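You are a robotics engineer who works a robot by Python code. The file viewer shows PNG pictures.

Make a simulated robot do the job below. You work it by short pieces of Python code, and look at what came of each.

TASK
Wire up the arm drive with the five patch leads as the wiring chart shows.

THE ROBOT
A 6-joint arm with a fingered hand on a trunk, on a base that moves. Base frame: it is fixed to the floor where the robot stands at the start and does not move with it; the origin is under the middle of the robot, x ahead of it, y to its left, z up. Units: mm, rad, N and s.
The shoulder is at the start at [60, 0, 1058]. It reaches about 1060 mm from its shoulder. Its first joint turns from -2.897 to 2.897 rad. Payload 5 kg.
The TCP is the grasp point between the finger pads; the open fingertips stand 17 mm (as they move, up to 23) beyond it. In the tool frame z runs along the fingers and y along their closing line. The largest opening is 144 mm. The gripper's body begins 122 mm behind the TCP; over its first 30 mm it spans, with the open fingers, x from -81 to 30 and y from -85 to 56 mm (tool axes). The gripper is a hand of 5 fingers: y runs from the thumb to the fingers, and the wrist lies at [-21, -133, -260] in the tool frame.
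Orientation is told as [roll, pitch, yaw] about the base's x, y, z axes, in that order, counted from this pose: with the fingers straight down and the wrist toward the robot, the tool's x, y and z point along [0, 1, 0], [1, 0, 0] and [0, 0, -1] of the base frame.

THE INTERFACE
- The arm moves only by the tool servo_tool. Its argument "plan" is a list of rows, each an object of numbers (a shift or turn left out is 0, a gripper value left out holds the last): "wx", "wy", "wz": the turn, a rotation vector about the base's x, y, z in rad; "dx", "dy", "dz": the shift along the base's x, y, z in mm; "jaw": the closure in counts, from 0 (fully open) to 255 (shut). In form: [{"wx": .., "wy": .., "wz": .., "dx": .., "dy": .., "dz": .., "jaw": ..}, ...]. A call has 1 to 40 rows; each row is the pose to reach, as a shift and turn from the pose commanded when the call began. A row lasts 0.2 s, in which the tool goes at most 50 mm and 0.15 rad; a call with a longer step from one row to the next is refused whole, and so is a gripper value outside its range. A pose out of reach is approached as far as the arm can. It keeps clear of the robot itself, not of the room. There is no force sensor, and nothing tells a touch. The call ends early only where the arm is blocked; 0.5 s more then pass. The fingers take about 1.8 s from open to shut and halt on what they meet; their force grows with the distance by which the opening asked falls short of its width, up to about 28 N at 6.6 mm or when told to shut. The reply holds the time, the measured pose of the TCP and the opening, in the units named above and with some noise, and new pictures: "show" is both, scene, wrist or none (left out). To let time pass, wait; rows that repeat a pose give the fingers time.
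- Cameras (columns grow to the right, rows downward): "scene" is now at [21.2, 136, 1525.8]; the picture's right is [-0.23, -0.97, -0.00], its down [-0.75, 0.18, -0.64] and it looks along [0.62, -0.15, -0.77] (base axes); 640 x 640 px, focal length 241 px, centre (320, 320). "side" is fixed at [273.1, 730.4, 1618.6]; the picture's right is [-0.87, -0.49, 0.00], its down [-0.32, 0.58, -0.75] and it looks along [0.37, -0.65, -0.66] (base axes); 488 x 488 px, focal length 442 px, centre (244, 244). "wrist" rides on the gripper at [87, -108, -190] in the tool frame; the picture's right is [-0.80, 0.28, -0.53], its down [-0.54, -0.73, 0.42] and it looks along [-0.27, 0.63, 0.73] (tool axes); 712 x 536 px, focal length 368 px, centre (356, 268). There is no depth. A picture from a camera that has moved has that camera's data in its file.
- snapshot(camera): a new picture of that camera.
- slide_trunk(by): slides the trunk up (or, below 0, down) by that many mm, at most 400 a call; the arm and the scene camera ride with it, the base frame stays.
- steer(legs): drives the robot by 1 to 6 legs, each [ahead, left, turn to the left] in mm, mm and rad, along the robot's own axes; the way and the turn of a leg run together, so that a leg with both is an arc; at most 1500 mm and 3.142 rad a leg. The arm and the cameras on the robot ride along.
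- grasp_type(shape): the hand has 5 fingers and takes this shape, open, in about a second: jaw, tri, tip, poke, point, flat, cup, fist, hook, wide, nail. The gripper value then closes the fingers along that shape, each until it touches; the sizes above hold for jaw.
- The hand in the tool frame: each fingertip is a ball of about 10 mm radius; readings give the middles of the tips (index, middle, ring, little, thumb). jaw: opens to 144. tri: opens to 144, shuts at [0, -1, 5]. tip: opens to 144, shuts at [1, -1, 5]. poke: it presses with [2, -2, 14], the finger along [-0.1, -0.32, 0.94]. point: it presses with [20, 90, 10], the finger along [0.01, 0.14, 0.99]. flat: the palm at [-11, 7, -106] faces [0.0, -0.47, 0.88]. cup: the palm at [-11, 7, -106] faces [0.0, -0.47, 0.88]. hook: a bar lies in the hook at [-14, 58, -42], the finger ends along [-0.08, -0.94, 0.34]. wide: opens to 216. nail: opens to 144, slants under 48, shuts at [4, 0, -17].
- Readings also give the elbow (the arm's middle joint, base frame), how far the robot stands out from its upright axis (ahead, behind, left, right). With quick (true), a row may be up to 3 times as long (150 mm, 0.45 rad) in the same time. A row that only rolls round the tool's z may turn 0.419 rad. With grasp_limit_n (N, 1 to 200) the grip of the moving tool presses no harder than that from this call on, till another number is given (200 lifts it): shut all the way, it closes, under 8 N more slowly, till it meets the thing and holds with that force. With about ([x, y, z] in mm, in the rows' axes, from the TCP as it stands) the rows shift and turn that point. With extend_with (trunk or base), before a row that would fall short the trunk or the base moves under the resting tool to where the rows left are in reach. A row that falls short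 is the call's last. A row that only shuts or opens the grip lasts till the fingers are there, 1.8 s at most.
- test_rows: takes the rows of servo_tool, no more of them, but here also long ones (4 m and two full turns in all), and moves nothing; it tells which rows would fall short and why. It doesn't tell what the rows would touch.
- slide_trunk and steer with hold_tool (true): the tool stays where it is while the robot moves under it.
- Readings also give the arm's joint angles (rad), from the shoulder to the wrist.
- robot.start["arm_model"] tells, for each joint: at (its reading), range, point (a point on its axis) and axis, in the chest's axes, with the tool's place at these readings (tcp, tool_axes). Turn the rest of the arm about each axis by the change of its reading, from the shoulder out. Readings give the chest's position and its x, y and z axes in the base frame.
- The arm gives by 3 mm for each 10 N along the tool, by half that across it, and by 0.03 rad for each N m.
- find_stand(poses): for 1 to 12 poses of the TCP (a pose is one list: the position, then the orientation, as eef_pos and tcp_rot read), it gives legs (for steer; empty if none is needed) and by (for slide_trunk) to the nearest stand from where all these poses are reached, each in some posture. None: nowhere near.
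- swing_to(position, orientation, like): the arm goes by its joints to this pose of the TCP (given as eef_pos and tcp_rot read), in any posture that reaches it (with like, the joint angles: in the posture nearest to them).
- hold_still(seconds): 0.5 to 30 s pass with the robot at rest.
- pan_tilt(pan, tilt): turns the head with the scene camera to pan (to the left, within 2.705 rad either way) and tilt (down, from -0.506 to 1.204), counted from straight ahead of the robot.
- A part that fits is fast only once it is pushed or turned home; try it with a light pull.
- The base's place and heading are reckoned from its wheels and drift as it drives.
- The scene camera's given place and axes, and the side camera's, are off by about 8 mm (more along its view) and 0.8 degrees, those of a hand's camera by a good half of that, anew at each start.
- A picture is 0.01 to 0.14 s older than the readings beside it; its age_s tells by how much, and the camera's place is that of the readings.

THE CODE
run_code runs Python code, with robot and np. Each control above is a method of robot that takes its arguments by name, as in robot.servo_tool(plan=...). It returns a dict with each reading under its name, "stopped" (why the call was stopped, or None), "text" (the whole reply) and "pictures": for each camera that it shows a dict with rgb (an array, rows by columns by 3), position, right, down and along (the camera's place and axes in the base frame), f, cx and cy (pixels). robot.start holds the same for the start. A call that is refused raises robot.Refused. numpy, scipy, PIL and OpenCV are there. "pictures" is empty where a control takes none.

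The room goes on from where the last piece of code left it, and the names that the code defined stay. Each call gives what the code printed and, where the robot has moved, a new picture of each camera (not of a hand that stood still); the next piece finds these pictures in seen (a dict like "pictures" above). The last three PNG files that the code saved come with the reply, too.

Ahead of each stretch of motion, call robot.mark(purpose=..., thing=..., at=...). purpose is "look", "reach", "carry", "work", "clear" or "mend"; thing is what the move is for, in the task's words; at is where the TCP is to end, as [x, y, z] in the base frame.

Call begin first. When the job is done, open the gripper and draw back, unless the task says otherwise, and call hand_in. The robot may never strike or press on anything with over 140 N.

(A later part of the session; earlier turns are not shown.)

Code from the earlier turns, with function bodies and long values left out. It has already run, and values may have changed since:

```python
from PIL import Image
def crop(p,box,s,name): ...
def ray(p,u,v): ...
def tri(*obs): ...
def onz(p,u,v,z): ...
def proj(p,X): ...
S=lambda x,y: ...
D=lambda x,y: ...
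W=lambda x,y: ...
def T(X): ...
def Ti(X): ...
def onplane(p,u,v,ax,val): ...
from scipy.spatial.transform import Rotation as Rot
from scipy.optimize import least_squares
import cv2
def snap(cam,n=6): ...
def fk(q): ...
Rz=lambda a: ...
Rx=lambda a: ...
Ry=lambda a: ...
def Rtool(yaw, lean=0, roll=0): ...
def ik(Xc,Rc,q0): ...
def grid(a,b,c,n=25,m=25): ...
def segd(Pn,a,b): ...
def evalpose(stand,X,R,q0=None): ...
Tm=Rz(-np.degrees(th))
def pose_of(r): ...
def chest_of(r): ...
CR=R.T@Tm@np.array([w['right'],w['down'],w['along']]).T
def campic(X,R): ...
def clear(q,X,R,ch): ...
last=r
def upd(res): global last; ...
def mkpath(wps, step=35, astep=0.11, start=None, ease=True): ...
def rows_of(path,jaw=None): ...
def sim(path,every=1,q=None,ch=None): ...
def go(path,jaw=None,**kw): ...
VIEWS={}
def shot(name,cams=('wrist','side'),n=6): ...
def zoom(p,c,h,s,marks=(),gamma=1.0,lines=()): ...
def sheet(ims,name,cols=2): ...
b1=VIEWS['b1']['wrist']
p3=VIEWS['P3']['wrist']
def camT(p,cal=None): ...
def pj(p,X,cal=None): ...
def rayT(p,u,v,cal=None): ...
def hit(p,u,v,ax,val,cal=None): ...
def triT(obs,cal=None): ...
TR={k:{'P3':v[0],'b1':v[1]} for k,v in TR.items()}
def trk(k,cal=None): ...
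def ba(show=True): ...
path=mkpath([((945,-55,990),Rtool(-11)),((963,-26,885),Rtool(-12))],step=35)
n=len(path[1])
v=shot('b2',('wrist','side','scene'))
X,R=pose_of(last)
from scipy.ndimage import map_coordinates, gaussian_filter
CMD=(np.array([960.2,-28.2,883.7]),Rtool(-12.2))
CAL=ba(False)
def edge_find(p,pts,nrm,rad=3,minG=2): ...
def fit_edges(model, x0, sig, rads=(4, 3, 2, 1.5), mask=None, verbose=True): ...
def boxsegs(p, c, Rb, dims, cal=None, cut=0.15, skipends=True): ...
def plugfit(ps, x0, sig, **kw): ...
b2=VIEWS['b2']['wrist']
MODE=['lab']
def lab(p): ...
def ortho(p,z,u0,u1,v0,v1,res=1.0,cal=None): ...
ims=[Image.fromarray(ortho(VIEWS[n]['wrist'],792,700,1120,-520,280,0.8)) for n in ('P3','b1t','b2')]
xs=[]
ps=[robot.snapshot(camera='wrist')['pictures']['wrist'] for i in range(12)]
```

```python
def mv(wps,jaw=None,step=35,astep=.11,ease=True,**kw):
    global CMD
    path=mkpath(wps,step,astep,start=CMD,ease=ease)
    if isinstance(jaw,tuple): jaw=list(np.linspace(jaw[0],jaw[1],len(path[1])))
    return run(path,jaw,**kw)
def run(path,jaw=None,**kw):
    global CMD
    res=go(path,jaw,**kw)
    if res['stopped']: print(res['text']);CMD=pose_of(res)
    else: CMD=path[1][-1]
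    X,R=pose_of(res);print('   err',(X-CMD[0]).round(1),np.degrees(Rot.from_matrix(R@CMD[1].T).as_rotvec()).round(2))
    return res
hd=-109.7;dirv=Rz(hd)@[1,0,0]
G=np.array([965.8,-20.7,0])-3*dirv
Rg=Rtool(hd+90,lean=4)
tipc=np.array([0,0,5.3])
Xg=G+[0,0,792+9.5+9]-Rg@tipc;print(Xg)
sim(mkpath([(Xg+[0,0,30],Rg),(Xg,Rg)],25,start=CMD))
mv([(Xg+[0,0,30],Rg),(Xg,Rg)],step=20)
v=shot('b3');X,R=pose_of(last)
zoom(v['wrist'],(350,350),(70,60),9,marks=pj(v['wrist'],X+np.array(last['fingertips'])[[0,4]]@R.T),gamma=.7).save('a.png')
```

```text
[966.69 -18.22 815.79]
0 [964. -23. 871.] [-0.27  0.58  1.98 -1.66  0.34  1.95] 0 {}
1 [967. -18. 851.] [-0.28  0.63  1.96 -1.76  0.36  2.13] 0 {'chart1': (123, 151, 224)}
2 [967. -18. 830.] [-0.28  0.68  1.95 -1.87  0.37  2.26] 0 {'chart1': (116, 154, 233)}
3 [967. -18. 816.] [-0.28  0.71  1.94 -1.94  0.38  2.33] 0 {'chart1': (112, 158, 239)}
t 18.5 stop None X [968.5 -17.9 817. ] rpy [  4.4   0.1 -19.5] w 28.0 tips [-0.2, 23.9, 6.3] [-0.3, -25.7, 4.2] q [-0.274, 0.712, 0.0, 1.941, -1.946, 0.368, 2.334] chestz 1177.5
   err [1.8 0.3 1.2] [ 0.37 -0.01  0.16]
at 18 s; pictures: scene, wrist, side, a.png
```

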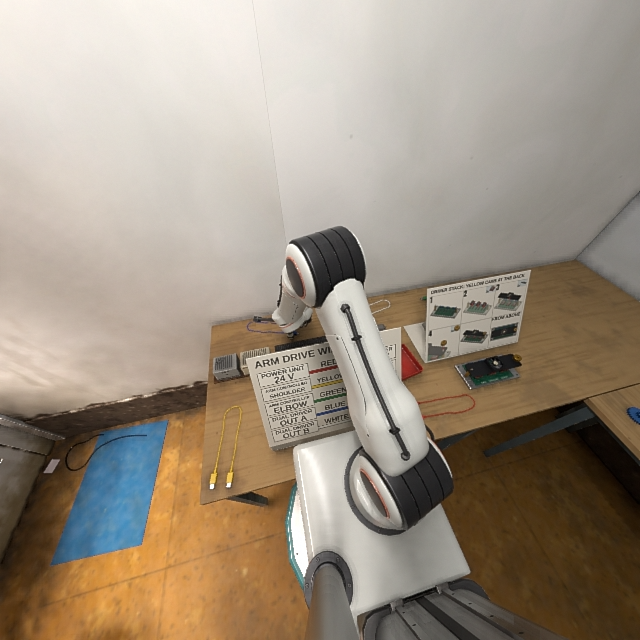

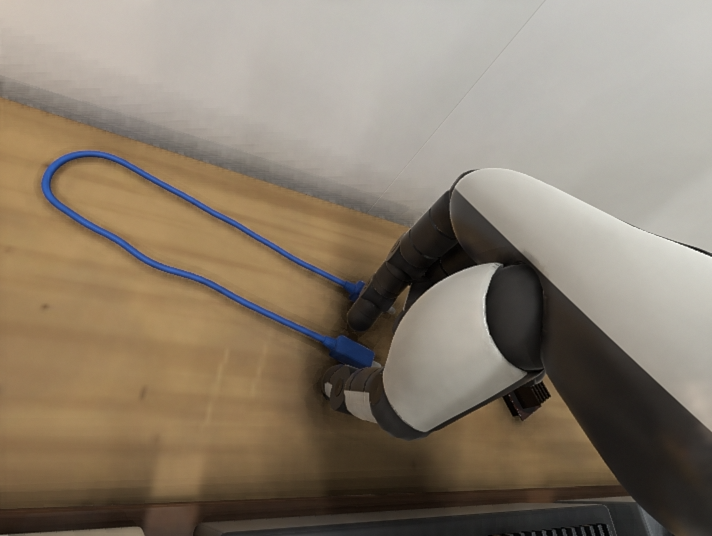

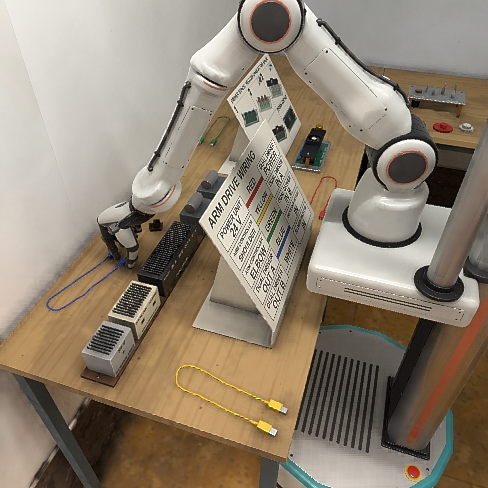

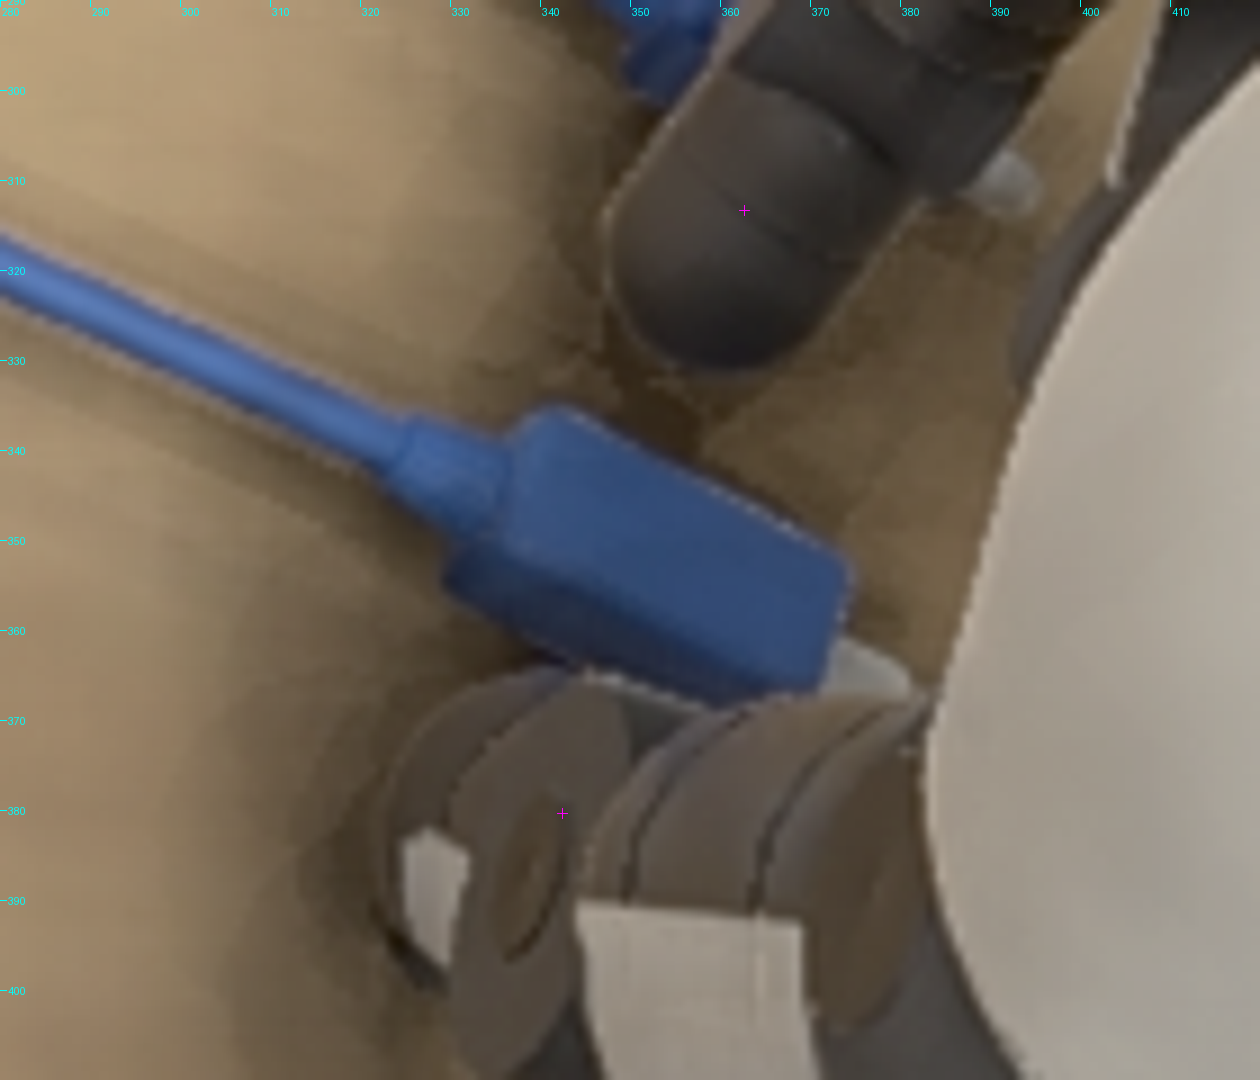

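```python
def blob(p,uv,r=4):
    g=np.log(p['rgb'].astype(float).mean(2)+5);d=gaussian_filter(g,3.5)-gaussian_filter(g,.9)
    x,y=int(uv[0]),int(uv[1]);s=d[y-r:y+r+1,x-r:x+r+1];j,i=np.unravel_index(s.argmax(),s.shape);x+=i-r;y+=j-r
    s=d[y-4:y+5,x-4:x+5];w_=np.clip(s-.45*s[4,4],0,None);J,I=np.mgrid[-4:5,-4:5]
    return (x+.5+(w_*I).sum()/w_.sum(),y+.5+(w_*J).sum()/w_.sum()),s[4,4]
b3=VIEWS['b3']['wrist']
TR['kF']={'b1':(20,314),'b2':(121,368),'b3':(143,393)};TR['kG']={'b2':(56,290),'b3':(45,306)}
for k in TR:
    if k[0]=='k':
        for n in TR[k]: 
            q,s=blob(VIEWS[n]['wrist'],TR[k][n]);print(k,n,np.round(q,1),round(s,3),end=' | ');TR[k][n]=q
        print()
TR['b1tip']['b3']=(392.5,310.5)
CAL=ba()
MODE[0]='chroma'
x,m=plugfit([b3,b2,b1],[965.8,-20.7,799,-109,0,0,26,12,12],[5,5,5,5,.01,.01,1,1,1],mask=lambda p,q:(q[:,1]<361)|(p is not b3))
X,R=pose_of(last);print('in tool',R.T@(x[:3]-X))
```

```text
kA P3 [113.5 137.7] 0.069 | kA b1 [219.  312.3] 0.112 | kA b2 [380.5 330.2] 0.158 | 
kB P3 [170.5 175. ] 0.089 | kB b1 [290.5 339.5] 0.096 | 
kC P3 [195.3 158.7] 0.091 | kC b1 [306.9 308.1] 0.105 | 
kD P3 [183.  203.7] 0.123 | kD b1 [313.  374.8] 0.123 | 
kE P3 [237.2 203.9] 0.085 | kE b1 [362.7 349.8] 0.099 | 
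kF b1 [ 20.  314.6] 0.097 | kF b2 [120.7 368.6] 0.09 | kF b3 [143.1 393.1] 0.085 | 
kG b2 [ 56.7 289.8] 0.152 | kG b3 [ 45.  306.8] 0.147 | 
cal [-5.29 11.27 -0.89] [-0.35 -0.46  0.82] sd [2.05 1.84 3.17 0.1  0.12 0.07]
b1tip [996.3 -58.8 789.4] [0.3, 0.6, 0.3, 0.9]
b2tip [949.2 -44.6 791.1] [0.0, 0.0]
w1tip [1001.2 -266.3  790.8] [0.0, 0.0]
w2tip [ 955.3 -277.9  790.3] [0.1, 0.2]
kA [1015.2 -104.1  781.9] [0.8, 0.7, 0.9]
kB [1015.5 -220.6  782.9] [0.1, 0.2]
kC [1077.9 -232.3  788.9] [1.1, 1.4]
kD [ 975.5 -272.8  780.5] [0.2, 0.3]
kE [1046.9 -352.1  782.7] [0.3, 0.4]
dBR [ 867.2 -149.8  854.2] [0.2, 0.2]
dFR [ 803.9 -150.5  855.9] [0.3, 0.4]
m1FL [ 802.9 -183.   857.7] [0.1, 0.1]
m1FR [ 803.5 -270.   858.3] [0.2, 0.3]
m1BR [ 867.9 -270.1  854.5] [0.3, 0.4]
m2FL [ 803.3 -302.4  857.9] [0.3, 0.4]
m2FR [ 804.6 -387.6  858. ] [0.3, 0.3]
m2BR [ 869.1 -389.5  853.4] [0.1, 0.1]
bFR [ 801.2 -415.7  793. ] [0.3, 0.3]
foot2 [ 882.5 -503.9  785.5] [0.1, 0.2]
kF [924.4  94.9 780. ] [0.7, 0.7, 0.7]
kG [962.7 148.7 782.1] [0.3, 0.3]
fit [ 966.81  -23.52  798.45 -109.23   -0.      0.     24.2     6.92    2.21] n 54 med px 0.12
in tool [-7.23  0.35 18.05]
at 18 s; pictures: none, as the robot has not moved
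```

```python
def rel(p,r):
    X,R=pose_of(r);C,M=camT(p);return R.T@(C-X),np.degrees(Rot.from_matrix(CR.T@R.T@M).as_rotvec())
U_,_,Vt=np.linalg.svd(CR);CR=U_@Vt
for n,v in VIEWS.items():
    if 'r' in v:
        r_=v['r'];c,Rb=chest_of(r_);pp,RR_,_=fk(r_['joint angles']);X,R=pose_of(r_)
        print(n,*rel(v['wrist'],r_),'fk-meas',Rb@pp[-1]+c-X,np.degrees(Rot.from_matrix(Rb@RR_@R.T).as_rotvec()))
print(rel(seen['wrist'],last),seen['wrist']['position'],b3['position'],seen['wrist']['age_s'])
a=robot.snapshot(camera='wrist')['pictures']['wrist'];b=robot.snapshot(camera='wrist')['pictures']['wrist'];print(np.abs(a['rgb'].astype(float)-b['rgb']).mean(),a['position'],a['age_s'],b['age_s'])
print(robot.test_rows(plan=[{'dz':0}])['text'])
print([m for m in dir(robot) if m[0]!='_'])
```

```text
P0 [  88.22 -107.99 -191.27] [-0.14  0.02  0.1 ] fk-meas [0.08 1.2  0.39] [ 0.09 -0.05 -0.05]
P3 [  88.2  -107.79 -190.76] [-0. -0.  0.] fk-meas [0.21 0.13 0.69] [-0.01 -0.11 -0.07]
b1 [  85.89 -109.14 -190.39] [-0.12 -0.05  0.  ] fk-meas [ 0.58  0.48 -1.27] [0.05 0.18 0.05]
b1t [  85.89 -109.04 -190.59] [-0.14 -0.06 -0.  ] fk-meas [ 0.69  0.56 -1.07] [0.06 0.18 0.05]
b2 [  87.99 -108.68 -188.22] [-0.03  0.05 -0.08] fk-meas [-0.61 -0.17 -1.3 ] [-0.1   0.09  0.1 ]
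b3 [  85.41 -108.69 -190.35] [-0.14 -0.02  0.06] fk-meas [-1.35 -0.17  0.  ] [ 0.04  0.05 -0.12]
(array([  85.41, -108.69, -190.35]), array([-0.14, -0.02,  0.06])) [ 857.5  253.2 1013.5] [ 857.5  253.2 1013.5] 0.097
4.929630289563419 [ 857.5  253.2 1013.5] 0.097 0.097
every row is in reach
fingertips at the last pose, as now bent (base frame): [[977.0, 164.0, 810.0], [946.0, 152.0, 882.0], [937.0, 128.0, 892.0], [933.0, 112.0, 900.0], [927.0, 172.0, 812.0]]
['Refused', 'start']
at 18 s; pictures: scene, wrist, side
```

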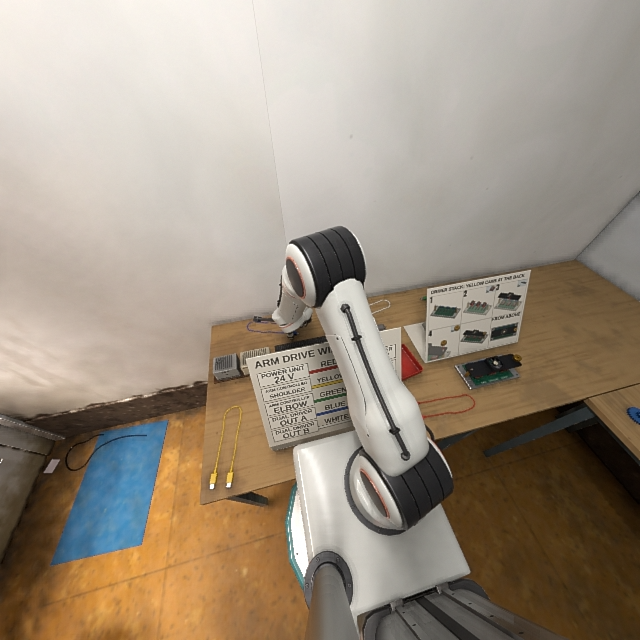

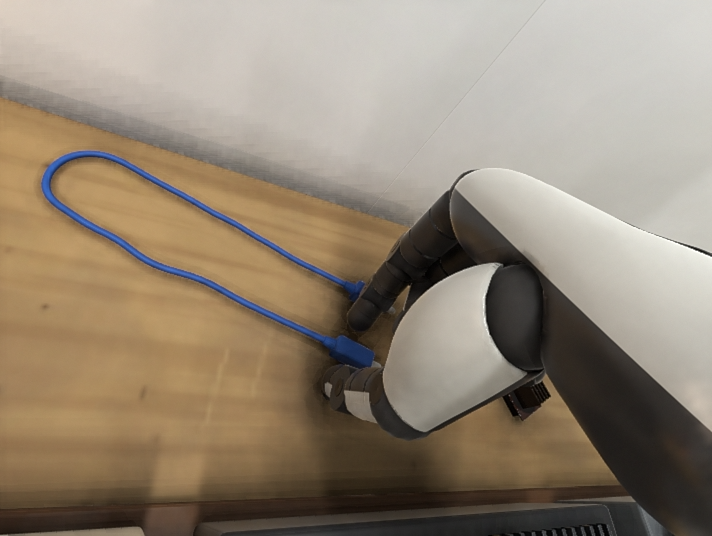

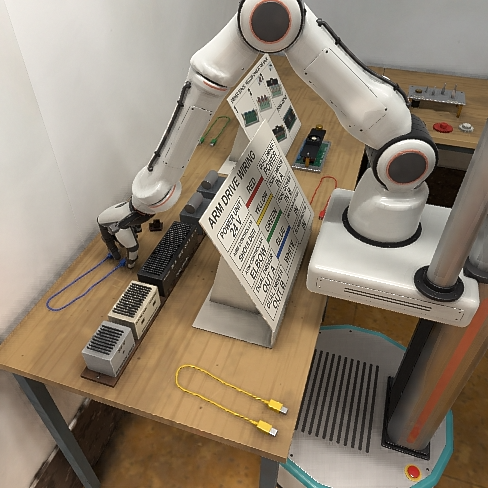

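```python
rr=[rel(v['wrist'],v['r']) for n,v in VIEWS.items() if 'r' in v]
CR=CR@Rot.from_rotvec(np.radians(np.mean([a[1] for a in rr],0))).as_matrix();CP=np.array([87,-108.3,-190.1])
def raw(p):
    C=Tm@p['position'];M=Tm@np.array([p['right'],p['down'],p['along']]).T;U,_,Vt=np.linalg.svd(M);return C,U@Vt
def toolpose(v):
    C,M=raw(v['wrist']);R1=M@CR.T;L=[(C-R1@CP,R1)]
    if 'r' in v:
        L.append(pose_of(v['r']));c,Rb=chest_of(v['r']);pp,RR_,_=fk(v['r']['joint angles']);L.append((Rb@pp[-1]+c,Rb@RR_))
    return np.mean([l[0] for l in L],0),Rot.from_matrix(np.array([l[1] for l in L])).mean().as_matrix()
CAL=np.array([0,0,0,0,0,.012])
def mount(cal=None):
    cal=CAL if cal is None else cal;return CP+CR@cal[:3],CR@Rot.from_rotvec(cal[3:6]).as_matrix()
def setcam(v,d=np.zeros(6),cal=None):
    if 'tp0' not in v: v['tp0']=toolpose(v)
    X,R=v['tp0'];cp,cr=mount(cal);dR=Rot.from_rotvec(d[3:]).as_matrix()
    X=X+d[:3];R=dR@R;v['tp']=(X,R);v['wrist']['CM']=(X+R@cp,R@cr)
def camT(p,cal=None): return p['CM'] if 'CM' in p else raw(p)
def toolcam(p,cal=None):
    q={k:p[k] for k in p if k!='CM'};q['CM']=mount(cal);return q
TR['kC']['P3']=(194,160.8);TR['kA']['P3']=(112.4,138.2);TR['kD']['P3']=(182.6,202.2);TR['kB']['P3']=(170.6,174.4);TR['kE']['P3']=(237.6,203.2)
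TIPOBS=[((0,24.8,6.3),(361.2,317.6))]
def ba(show=False):
    global CAL
    names=sorted({n for k in TR for n in TR[k]})
    def f(x):
        c=x[:6];res=[c[:3]/2.5,c[3:]/0.006];zs=[]
        for i,n in enumerate(names):
            d=x[6+6*i:12+6*i];setcam(VIEWS[n],d,c);res+= [d[:3]/.7,d[3:]/.001]
        for k in TR:
            X=trk(k)
            if k[0]=='k': zs.append(X[2])
            for n,uv in TR[k].items(): res.append((pj(VIEWS[n]['wrist'],X)-uv)/0.35)
        res.append((np.array(zs)-np.mean(zs))/.7)
        for t,uv in TIPOBS: res.append((pj(toolcam(b3,c),t)-uv)/1.5)
        return np.concatenate(res)
    s=least_squares(f,np.r_[CAL,np.zeros(6*len(names))],x_scale=[1,1,1,.002,.002,.002]*(1+len(names)));f(s.x);CAL=s.x[:6]
    print('cal',s.x[:3],np.degrees(s.x[3:6]),'sd',np.sqrt(np.diag(np.linalg.inv(s.jac.T@s.jac)))[:6]*[1,1,1,57,57,57],'cost',round(s.cost,1))
    for i,n in enumerate(names): print(n,s.x[6+6*i:9+6*i],np.degrees(s.x[9+6*i:12+6*i]))
    if show:
        for k in TR:
            X=trk(k);print(k,X.round(1),[float(np.linalg.norm(pj(VIEWS[n]['wrist'],X)-uv).round(1)) for n,uv in TR[k].items()])
ba(True)
for p in (b1,b2,b3,p3): p.pop('lab',None)
x,m=plugfit([b3,b2,b1],[965.8,-20.7,800,-109,0,0,26,12,12],[5,5,5,5,.01,.01,.3,.3,.3],mask=lambda p,q:(q[:,1]<361)|(p is not b3))
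X,R=VIEWS['b3']['tp'];print('in tool',R.T@(x[:3]-X),X)
```

```text
cal [-0.06 -0.33 -0.56] [-0.1  -0.15  0.62] sd [1.04 1.16 2.46 0.17 0.1  0.12] cost 13.1
P3 [ 0.14 -0.3   0.34] [-0.    0.01  0.02]
b1 [-0.35  0.14 -0.81] [ 0.02  0.   -0.04]
b2 [ 0.15 -0.04 -0.2 ] [-0.02 -0.    0.05]
b3 [0.06 0.2  0.67] [ 0.01 -0.   -0.04]
b1tip [1007.9  -60.5  799.1] [0.1, 0.3, 0.5, 0.3]
b2tip [962.5 -45.4 797.8] [0.0, 0.0]
w1tip [1015.1 -267.2  798.5] [0.0, 0.0]
w2tip [ 969.2 -279.   797.8] [0.1, 0.2]
kA [1026.5 -105.2  791.5] [0.0, 0.1, 0.1]
kB [1028.9 -221.2  792.1] [0.1, 0.1]
kC [1091.8 -233.3  792.3] [0.0, 0.1]
kD [ 988.3 -272.4  792.4] [0.0, 0.0]
kE [1061.3 -352.8  792.5] [0.1, 0.1]
dBR [ 880.4 -150.5  860.9] [0.1, 0.2]
dFR [ 817.  -151.3  862.2] [0.2, 0.3]
m1FL [ 816.  -183.8  864.1] [0.0, 0.0]
m1FR [ 816.8 -271.   865. ] [0.2, 0.2]
m1BR [ 881.4 -271.   861.6] [0.3, 0.4]
m2FL [ 816.6 -303.5  864.8] [0.3, 0.4]
m2FR [ 818.1 -388.9  865.3] [0.3, 0.4]
m2BR [ 882.8 -390.7  861. ] [0.1, 0.1]
bFR [ 815.1 -417.3  800.2] [0.2, 0.3]
foot2 [ 896.8 -505.7  793.4] [0.1, 0.1]
kF [935.2  92.3 792.2] [0.1, 0.2, 0.2]
kG [973.1 146.  792.1] [0.1, 0.2]
fit [ 969.26  -24.38  799.66 -109.37   -0.      0.     26.6    11.91   12.28] n 110 med px 0.12
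in tool [-6.65  3.56 17.55] [967.72 -18.23 817.68]
at 18 s; pictures: none, as the robot has not moved
```

```python
def nudge(d,rot=None,jaw=None,step=10,**kw):
    R=CMD[1] if rot is None else Rot.from_rotvec(np.radians(rot)).as_matrix()@CMD[1]
    return mv([(CMD[0]+np.array(d,float),R)],jaw=jaw,step=step,**kw)
def grip(j,**kw): return run((CMD,[CMD]),jaw=j,**kw)
d=-dirv*(-3.3)+R[:,1]*4.3;d[2]=0
mv([(CMD[0]+d+[0,0,-5],CMD[1]),(CMD[0]+d+[0,0,-11],CMD[1])],jaw=208,step=6)
v=shot('b4');setcam(v);print(v['tp'][0])
grip(255,grasp_limit_n=18)
v=shot('b5');setcam(v);print(v['tp'][0])
sheet([zoom(VIEWS[n]['wrist'],(350,350),(50,50),7,gamma=.7) for n in('b4','b5')],'a.png')
```

```text
t 19.5 stop None X [971.1 -20.6 817.3] rpy [  4.8   0.3 -19.7] w 27.4 tips [0.6, 20.8, 5.4] [1.4, -28.2, 5.0] q [-0.262, 0.721, 0.0, 1.929, -1.946, 0.354, 2.334] chestz 1178.6
   err [ 1.5  2.2 12.5] [0.83 0.07 0.05]
[970.98 -20.55 817.07]
t 20.2 stop None X [973.2 -21.5 817.5] rpy [  4.8  -0.1 -19.8] w 18.8 tips [1.2, 18.2, 6.7] [-0.1, -23.9, 5.2] q [-0.262, 0.721, 0.0, 1.927, -1.965, 0.361, 2.351] chestz 1177.1
   err [ 3.6  1.3 12.7] [ 0.67 -0.36 -0.07]
[973.89 -21.95 817.13]
at 20 s; pictures: scene, wrist, side, a.png
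```

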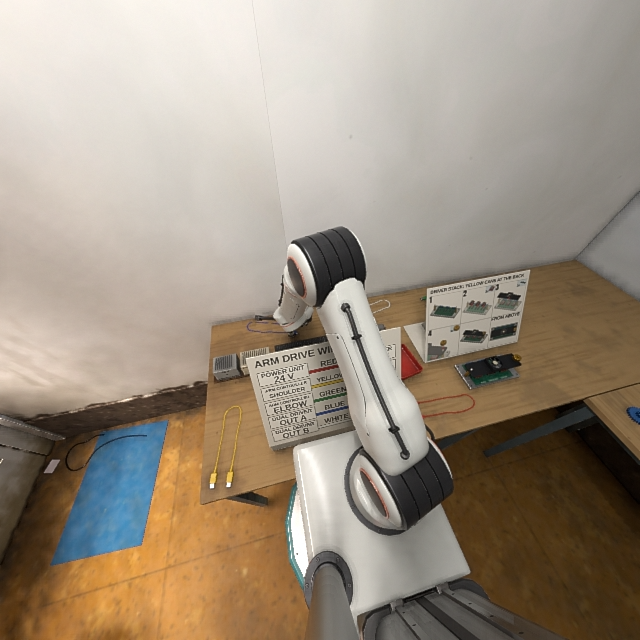

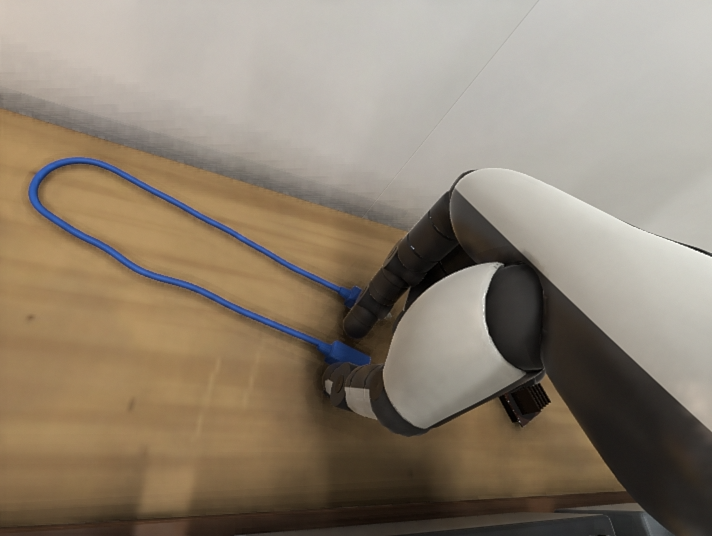

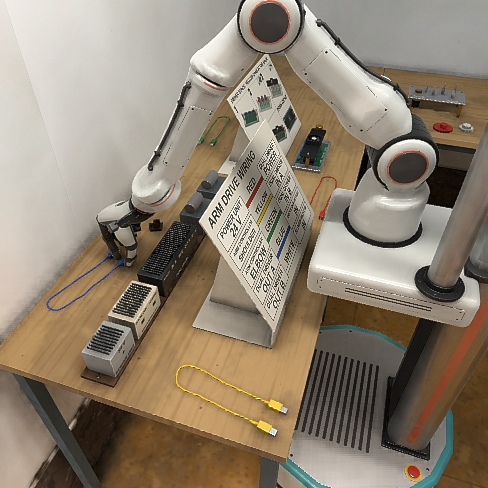

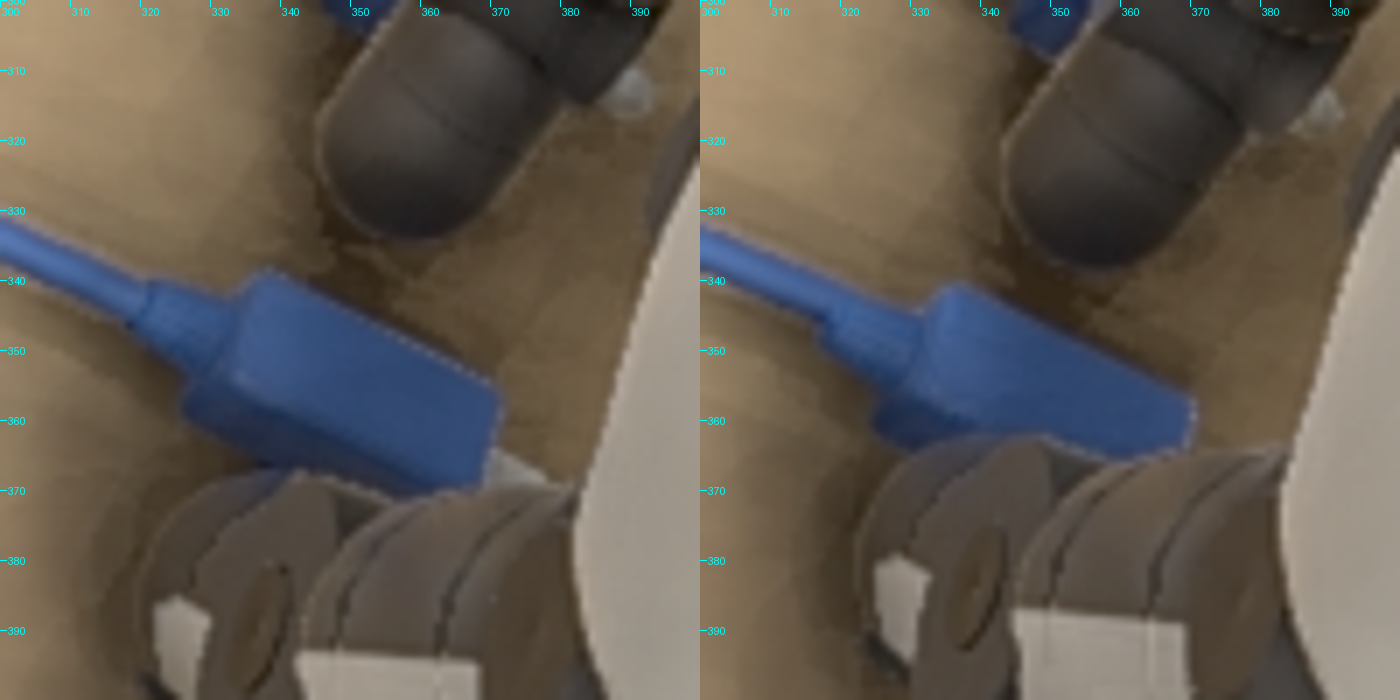

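```python
robot.mark(purpose='mend',thing='blue lead, first plug',at=list(Ti([965,-17,817])))
Xn=Xg-2*R[:,1];Xn[2]=816.0
up=CMD[0].copy();up[2]=817
mv([(up,CMD[1]),(Xn,CMD[1])],jaw=208,step=8)
v=shot('b6');setcam(v);print(v['tp'][0])
sheet([zoom(VIEWS[n]['wrist'],(350,350),(50,50),7,gamma=.7) for n in('b3','b6')],'a.png')
zoom(v['side'],(125,240),(45,45),10,gamma=.7).save('b.png')
```

```text
t 21.4 stop None X [965.6 -17.2 816.1] rpy [  4.3   0.2 -19.7] w 27.1 tips [1.8, 16.1, 3.1] [1.3, -13.0, 1.3] q [-0.276, 0.712, 0.0, 1.944, -1.951, 0.372, 2.339] chestz 1175.9
   err [0.8 0.4 0.1] [ 0.36  0.12 -0.01]
[965.92 -17.61 815.78]
at 21 s; pictures: scene, wrist, side, a.png, b.png
```

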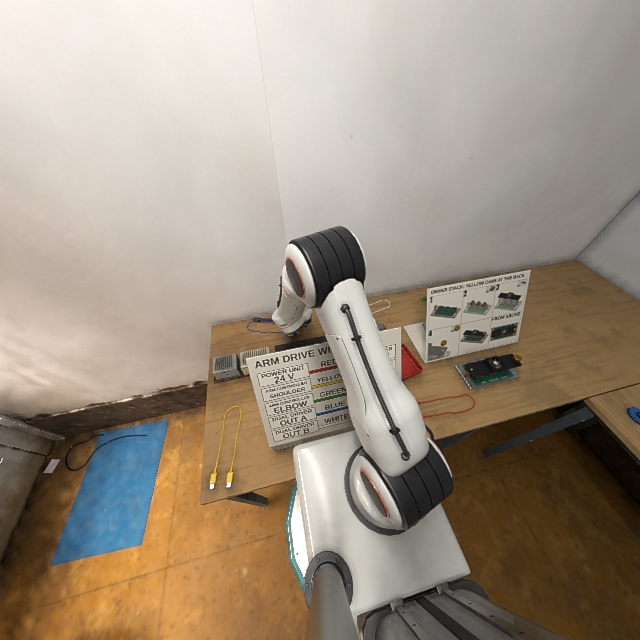

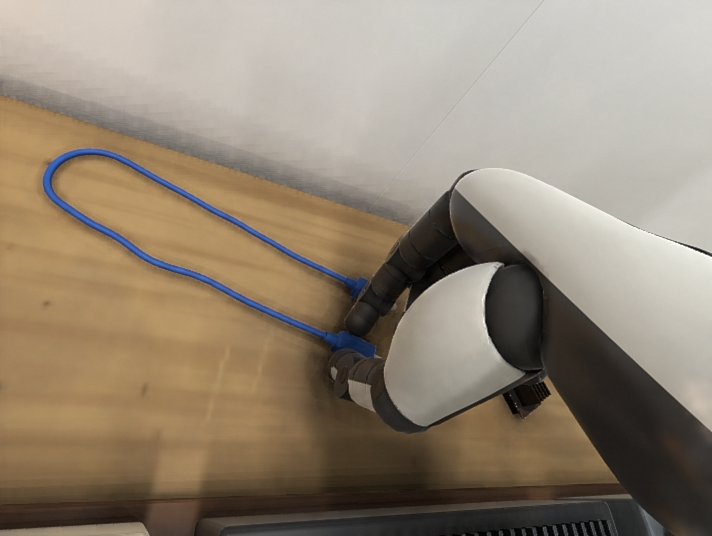

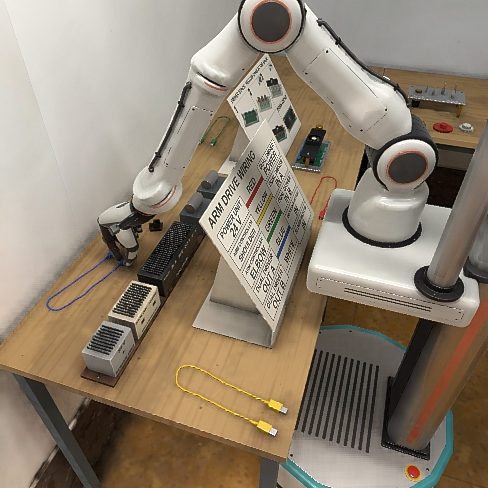

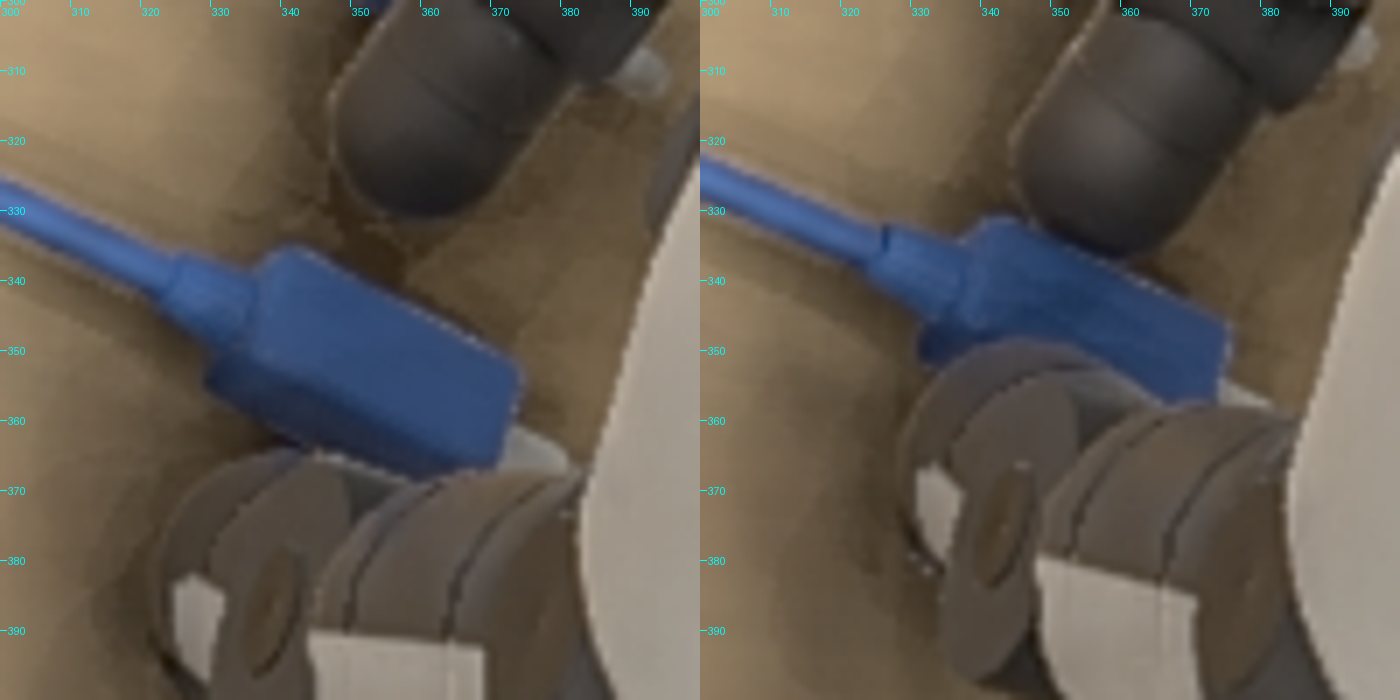

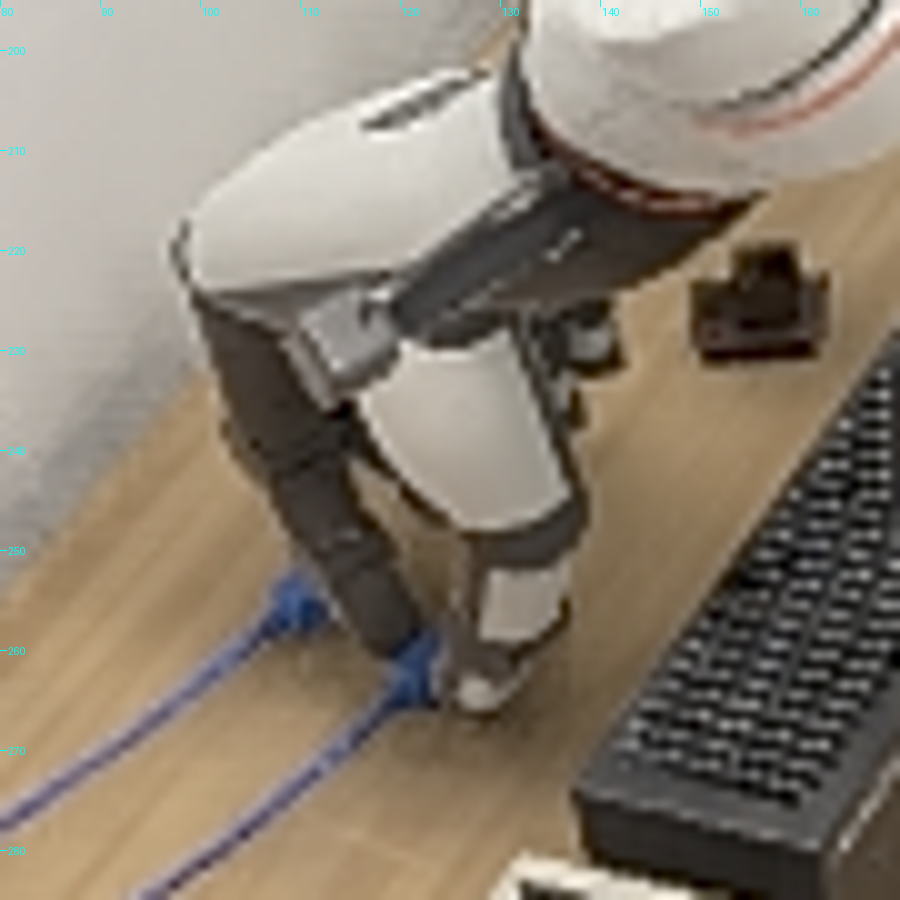

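```python
upd(robot.hold_still(seconds=0.5));print(last['text'])
v=shot('b7');setcam(v)
sheet([zoom(VIEWS[n]['wrist'],(350,350),(50,50),7,gamma=.7) for n in('b6','b7')],'a.png')
```

```text
t 21.9 stop None X [965.5 -17.1 816.4] rpy [  4.3   0.2 -19.7] w 23.9 tips [2.2, 18.0, 4.1] [-0.2, -15.0, 2.1] q [-0.276, 0.71, 0.0, 1.944, -1.948, 0.37, 2.335] chestz 1176.0
time_s: 21.9
eef_pos: [951.0, 167.4, 816.4]
tcp_rot: [0.075, 0.004, -0.152]
width: 23.9
shape: tip
fingertips: [[2.2, 18.0, 4.1], [-11.4, -5.9, -77.6], [-33.7, -8.6, -87.9], [-52.3, -9.0, -96.4], [-0.2, -15.0, 2.1]]
joint angles: [-0.276, 0.71, 0.0, 1.944, -1.948, 0.37, 2.335]
elbow: [614.4, 39.8, 1420.3]
trunk travel left (down, up): [-587.0, 3.0]
robot x, y, heading: [318.6, -88.7, 0.199]
stands out: [729.0, 319.0, 319.0, 319.0]
chest position: [323.3, -88.6, 1176.0]
chest axes: [[0.9801, 0.1987, -0.0013], [-0.1987, 0.9801, -0.0008], [0.0011, 0.001, 1.0]]
head pan, tilt: [-0.23, 0.88]
at 22 s; pictures: scene, wrist, side, a.png
```

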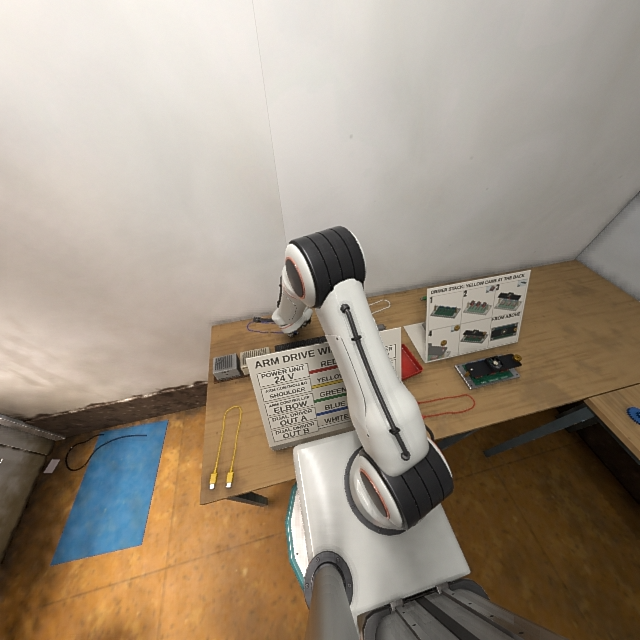

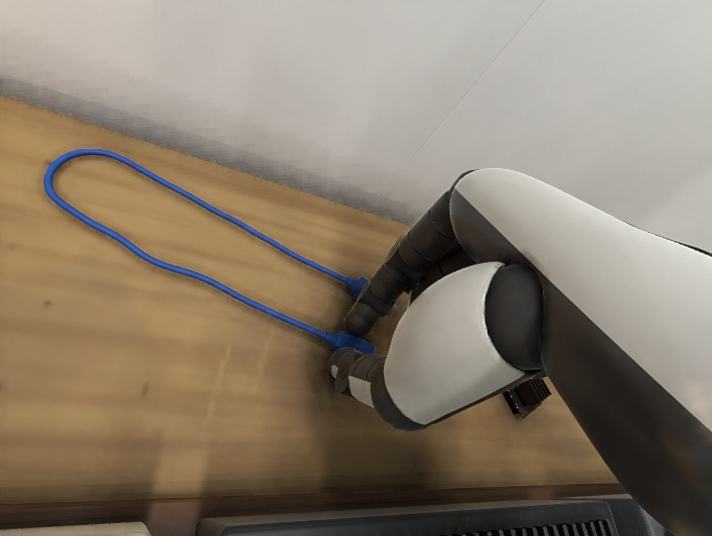

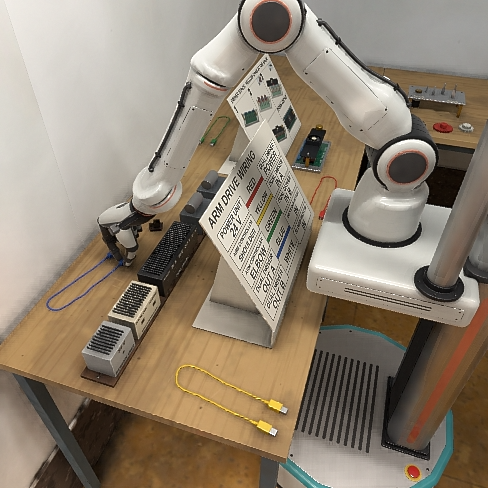

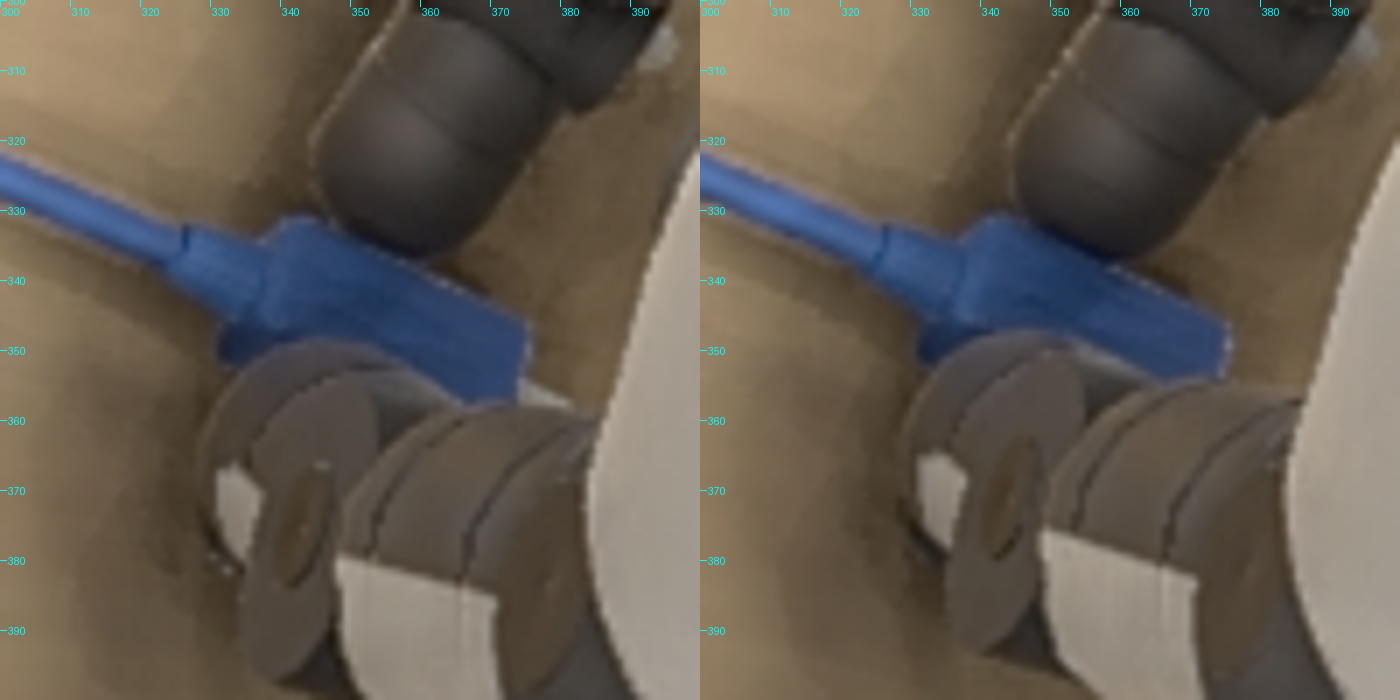

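```python
ims=[]
for n in ('b1t','P0'):
    v=VIEWS[n];p=toolcam(v['wrist']);t=np.array(v['r']['fingertips'])
    for i in (0,4):
        c=pj(p,t[i]);dep=(t[i]-p['CM'][0])@p['CM'][1][:,2];print(n,i,c,dep)
        a=np.linspace(0,6.3,40);e1,e2=np.linalg.svd([t[i]-p['CM'][0]])[2][1:]
        ims.append(zoom(p,c,35,8,marks=[c],gamma=.6,lines=[pj(p,t[i]+10*(np.outer(np.cos(a),e1)+np.outer(np.sin(a),e2)))]))
sheet(ims,'a.png')
for n in ('b4','b5','b6','b7'):
    for k in ('kF','kG'):
        p=VIEWS[n]['wrist'];q,s=blob(p,pj(p,trk(k)));print(n,k,np.round(q,1),pj(p,trk(k)),s)
sheet([zoom(VIEWS[n]['side'],(125,245),(30,30),10,gamma=.7) for n in('b3','b4','b5','b7')],'b.png')
```

```text
b1t 0 [380.17 263.8 ] 282.04306249438474
b1t 4 [306.06 487.67] 181.73319021243023
P0 0 [372.62 250.66] 282.4328502842607
P0 4 [306.26 492.74] 181.7147082372113
b4 kF [136.  399.2] [136.39 399.55] 0.07929274230996697
b4 kG [ 36.5 312.5] [ 37.22 312.31] 0.14879888784334483
b5 kF [131.4 405.2] [131.37 406.29] 0.08126740040917557
b5 kG [ 30.6 317.6] [ 30.42 318.24] 0.1483880283639767
b6 kF [144.4 390. ] [145.32 388.73] 0.08749412345382357
b6 kG [ 46.6 303.6] [ 47.23 301.99] 0.15213838838044325
b7 kF [145.3 390.1] [145.68 388.93] 0.08961221369669481
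b7 kG [ 47.7 303.6] [ 47.97 302.37] 0.15170142552018717
at 22 s; pictures: a.png, b.png
```

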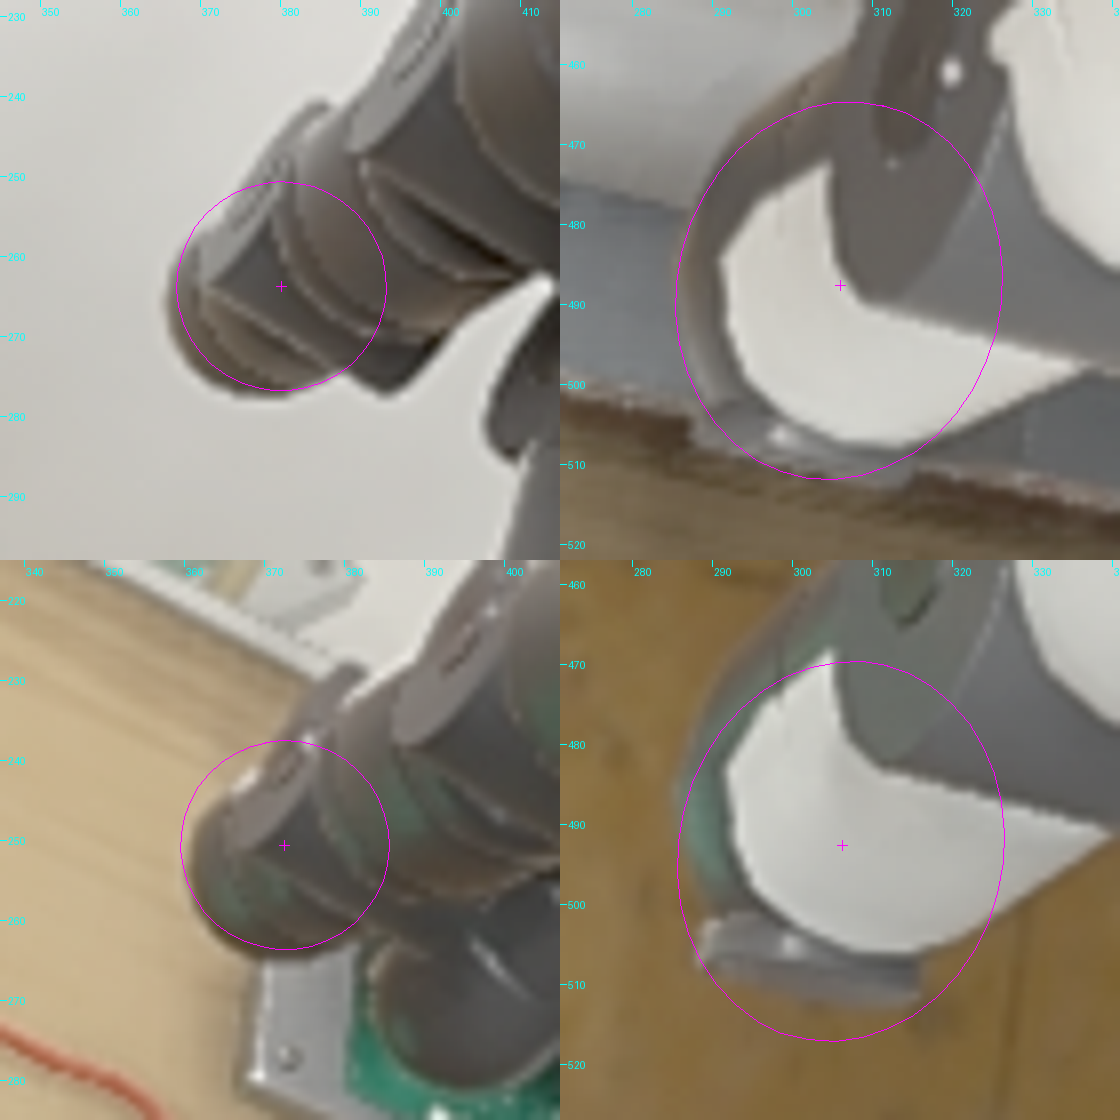

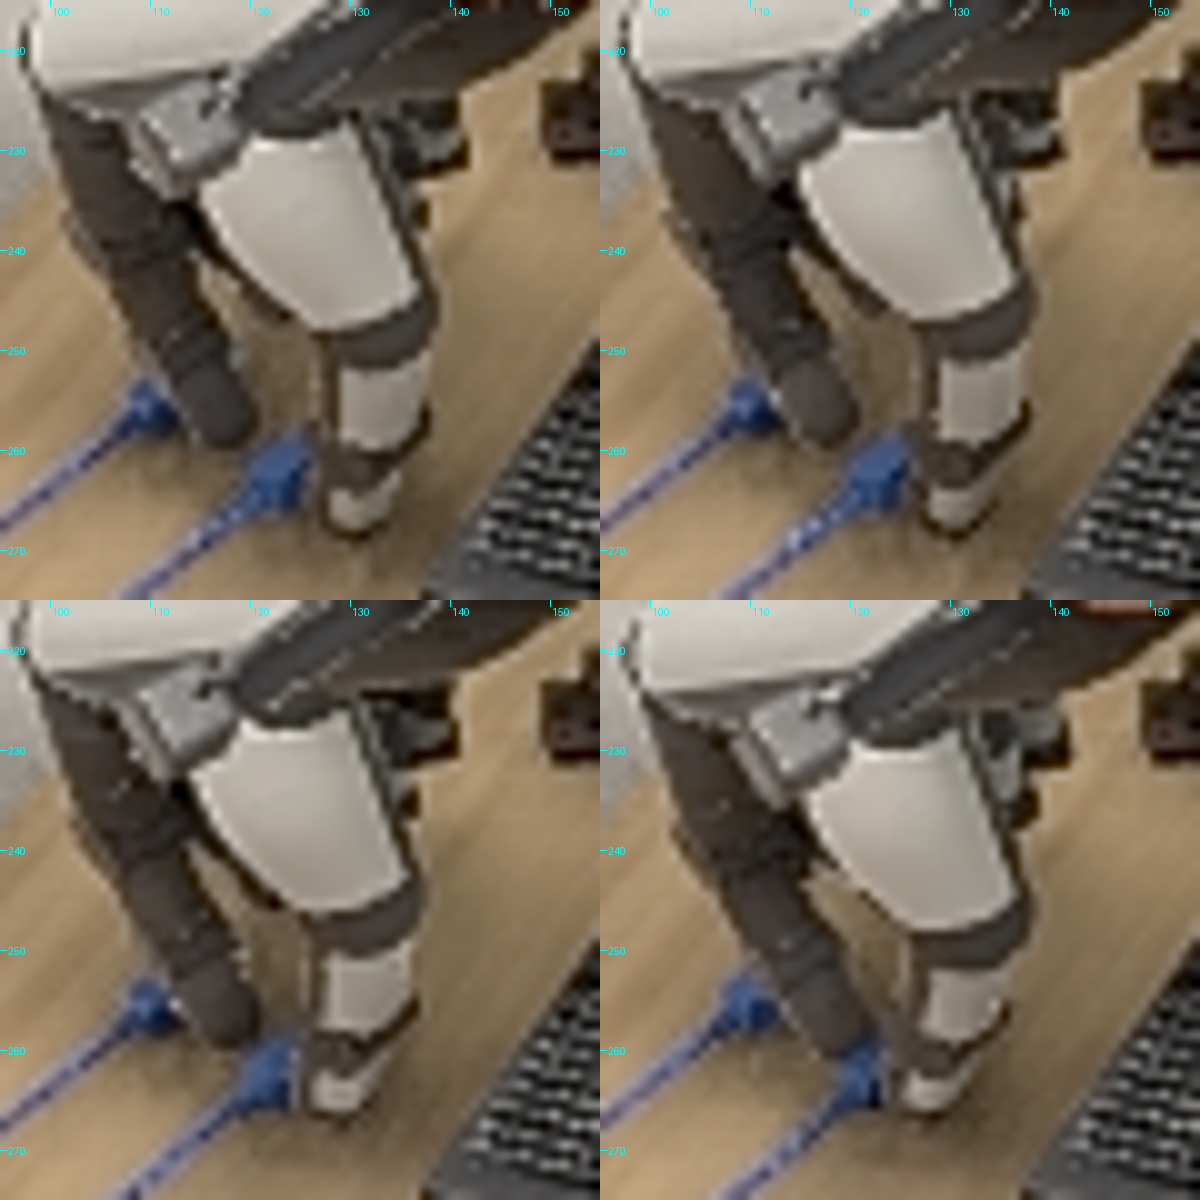

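```python
robot.mark(purpose='reach',thing='blue lead, first plug',at=list(Ti(CMD[0])))
nudge([0,0,-1.5],jaw=255)
v=shot('b8');setcam(v)
robot.mark(purpose='carry',thing='blue lead, first plug',at=list(Ti([800,-87,852])))
nudge([0,0,28],step=8)
v=shot('b9');setcam(v)
sheet([zoom(VIEWS[n]['wrist'],(350,350),(50,50),6,gamma=.7) for n in('b8','b9')]+[zoom(VIEWS[n]['side'],(125,245),(30,30),10,gamma=.7) for n in('b8','b9')],'a.png')
```

```text
t 22.6 stop None X [965.2 -17.2 815.7] rpy [  4.3   0.2 -19.7] w 20.2 tips [2.3, 15.8, 3.7] [0.9, -13.2, 1.6] q [-0.276, 0.712, 0.0, 1.946, -1.957, 0.372, 2.342] chestz 1176.0
   err [0.4 0.4 1.2] [ 0.36  0.12 -0.01]
t 24.0 stop None X [965.2 -16.9 842.2] rpy [  4.3   0.2 -19.7] w 17.3 tips [2.3, 15.8, 3.7] [1.1, -13.5, 2.9] q [-0.276, 0.649, 0.0, 1.963, -1.819, 0.36, 2.204] chestz 1176.0
   err [ 0.4  0.7 -0.3] [ 0.36  0.12 -0.01]
at 24 s; pictures: scene, wrist, side, a.png
```

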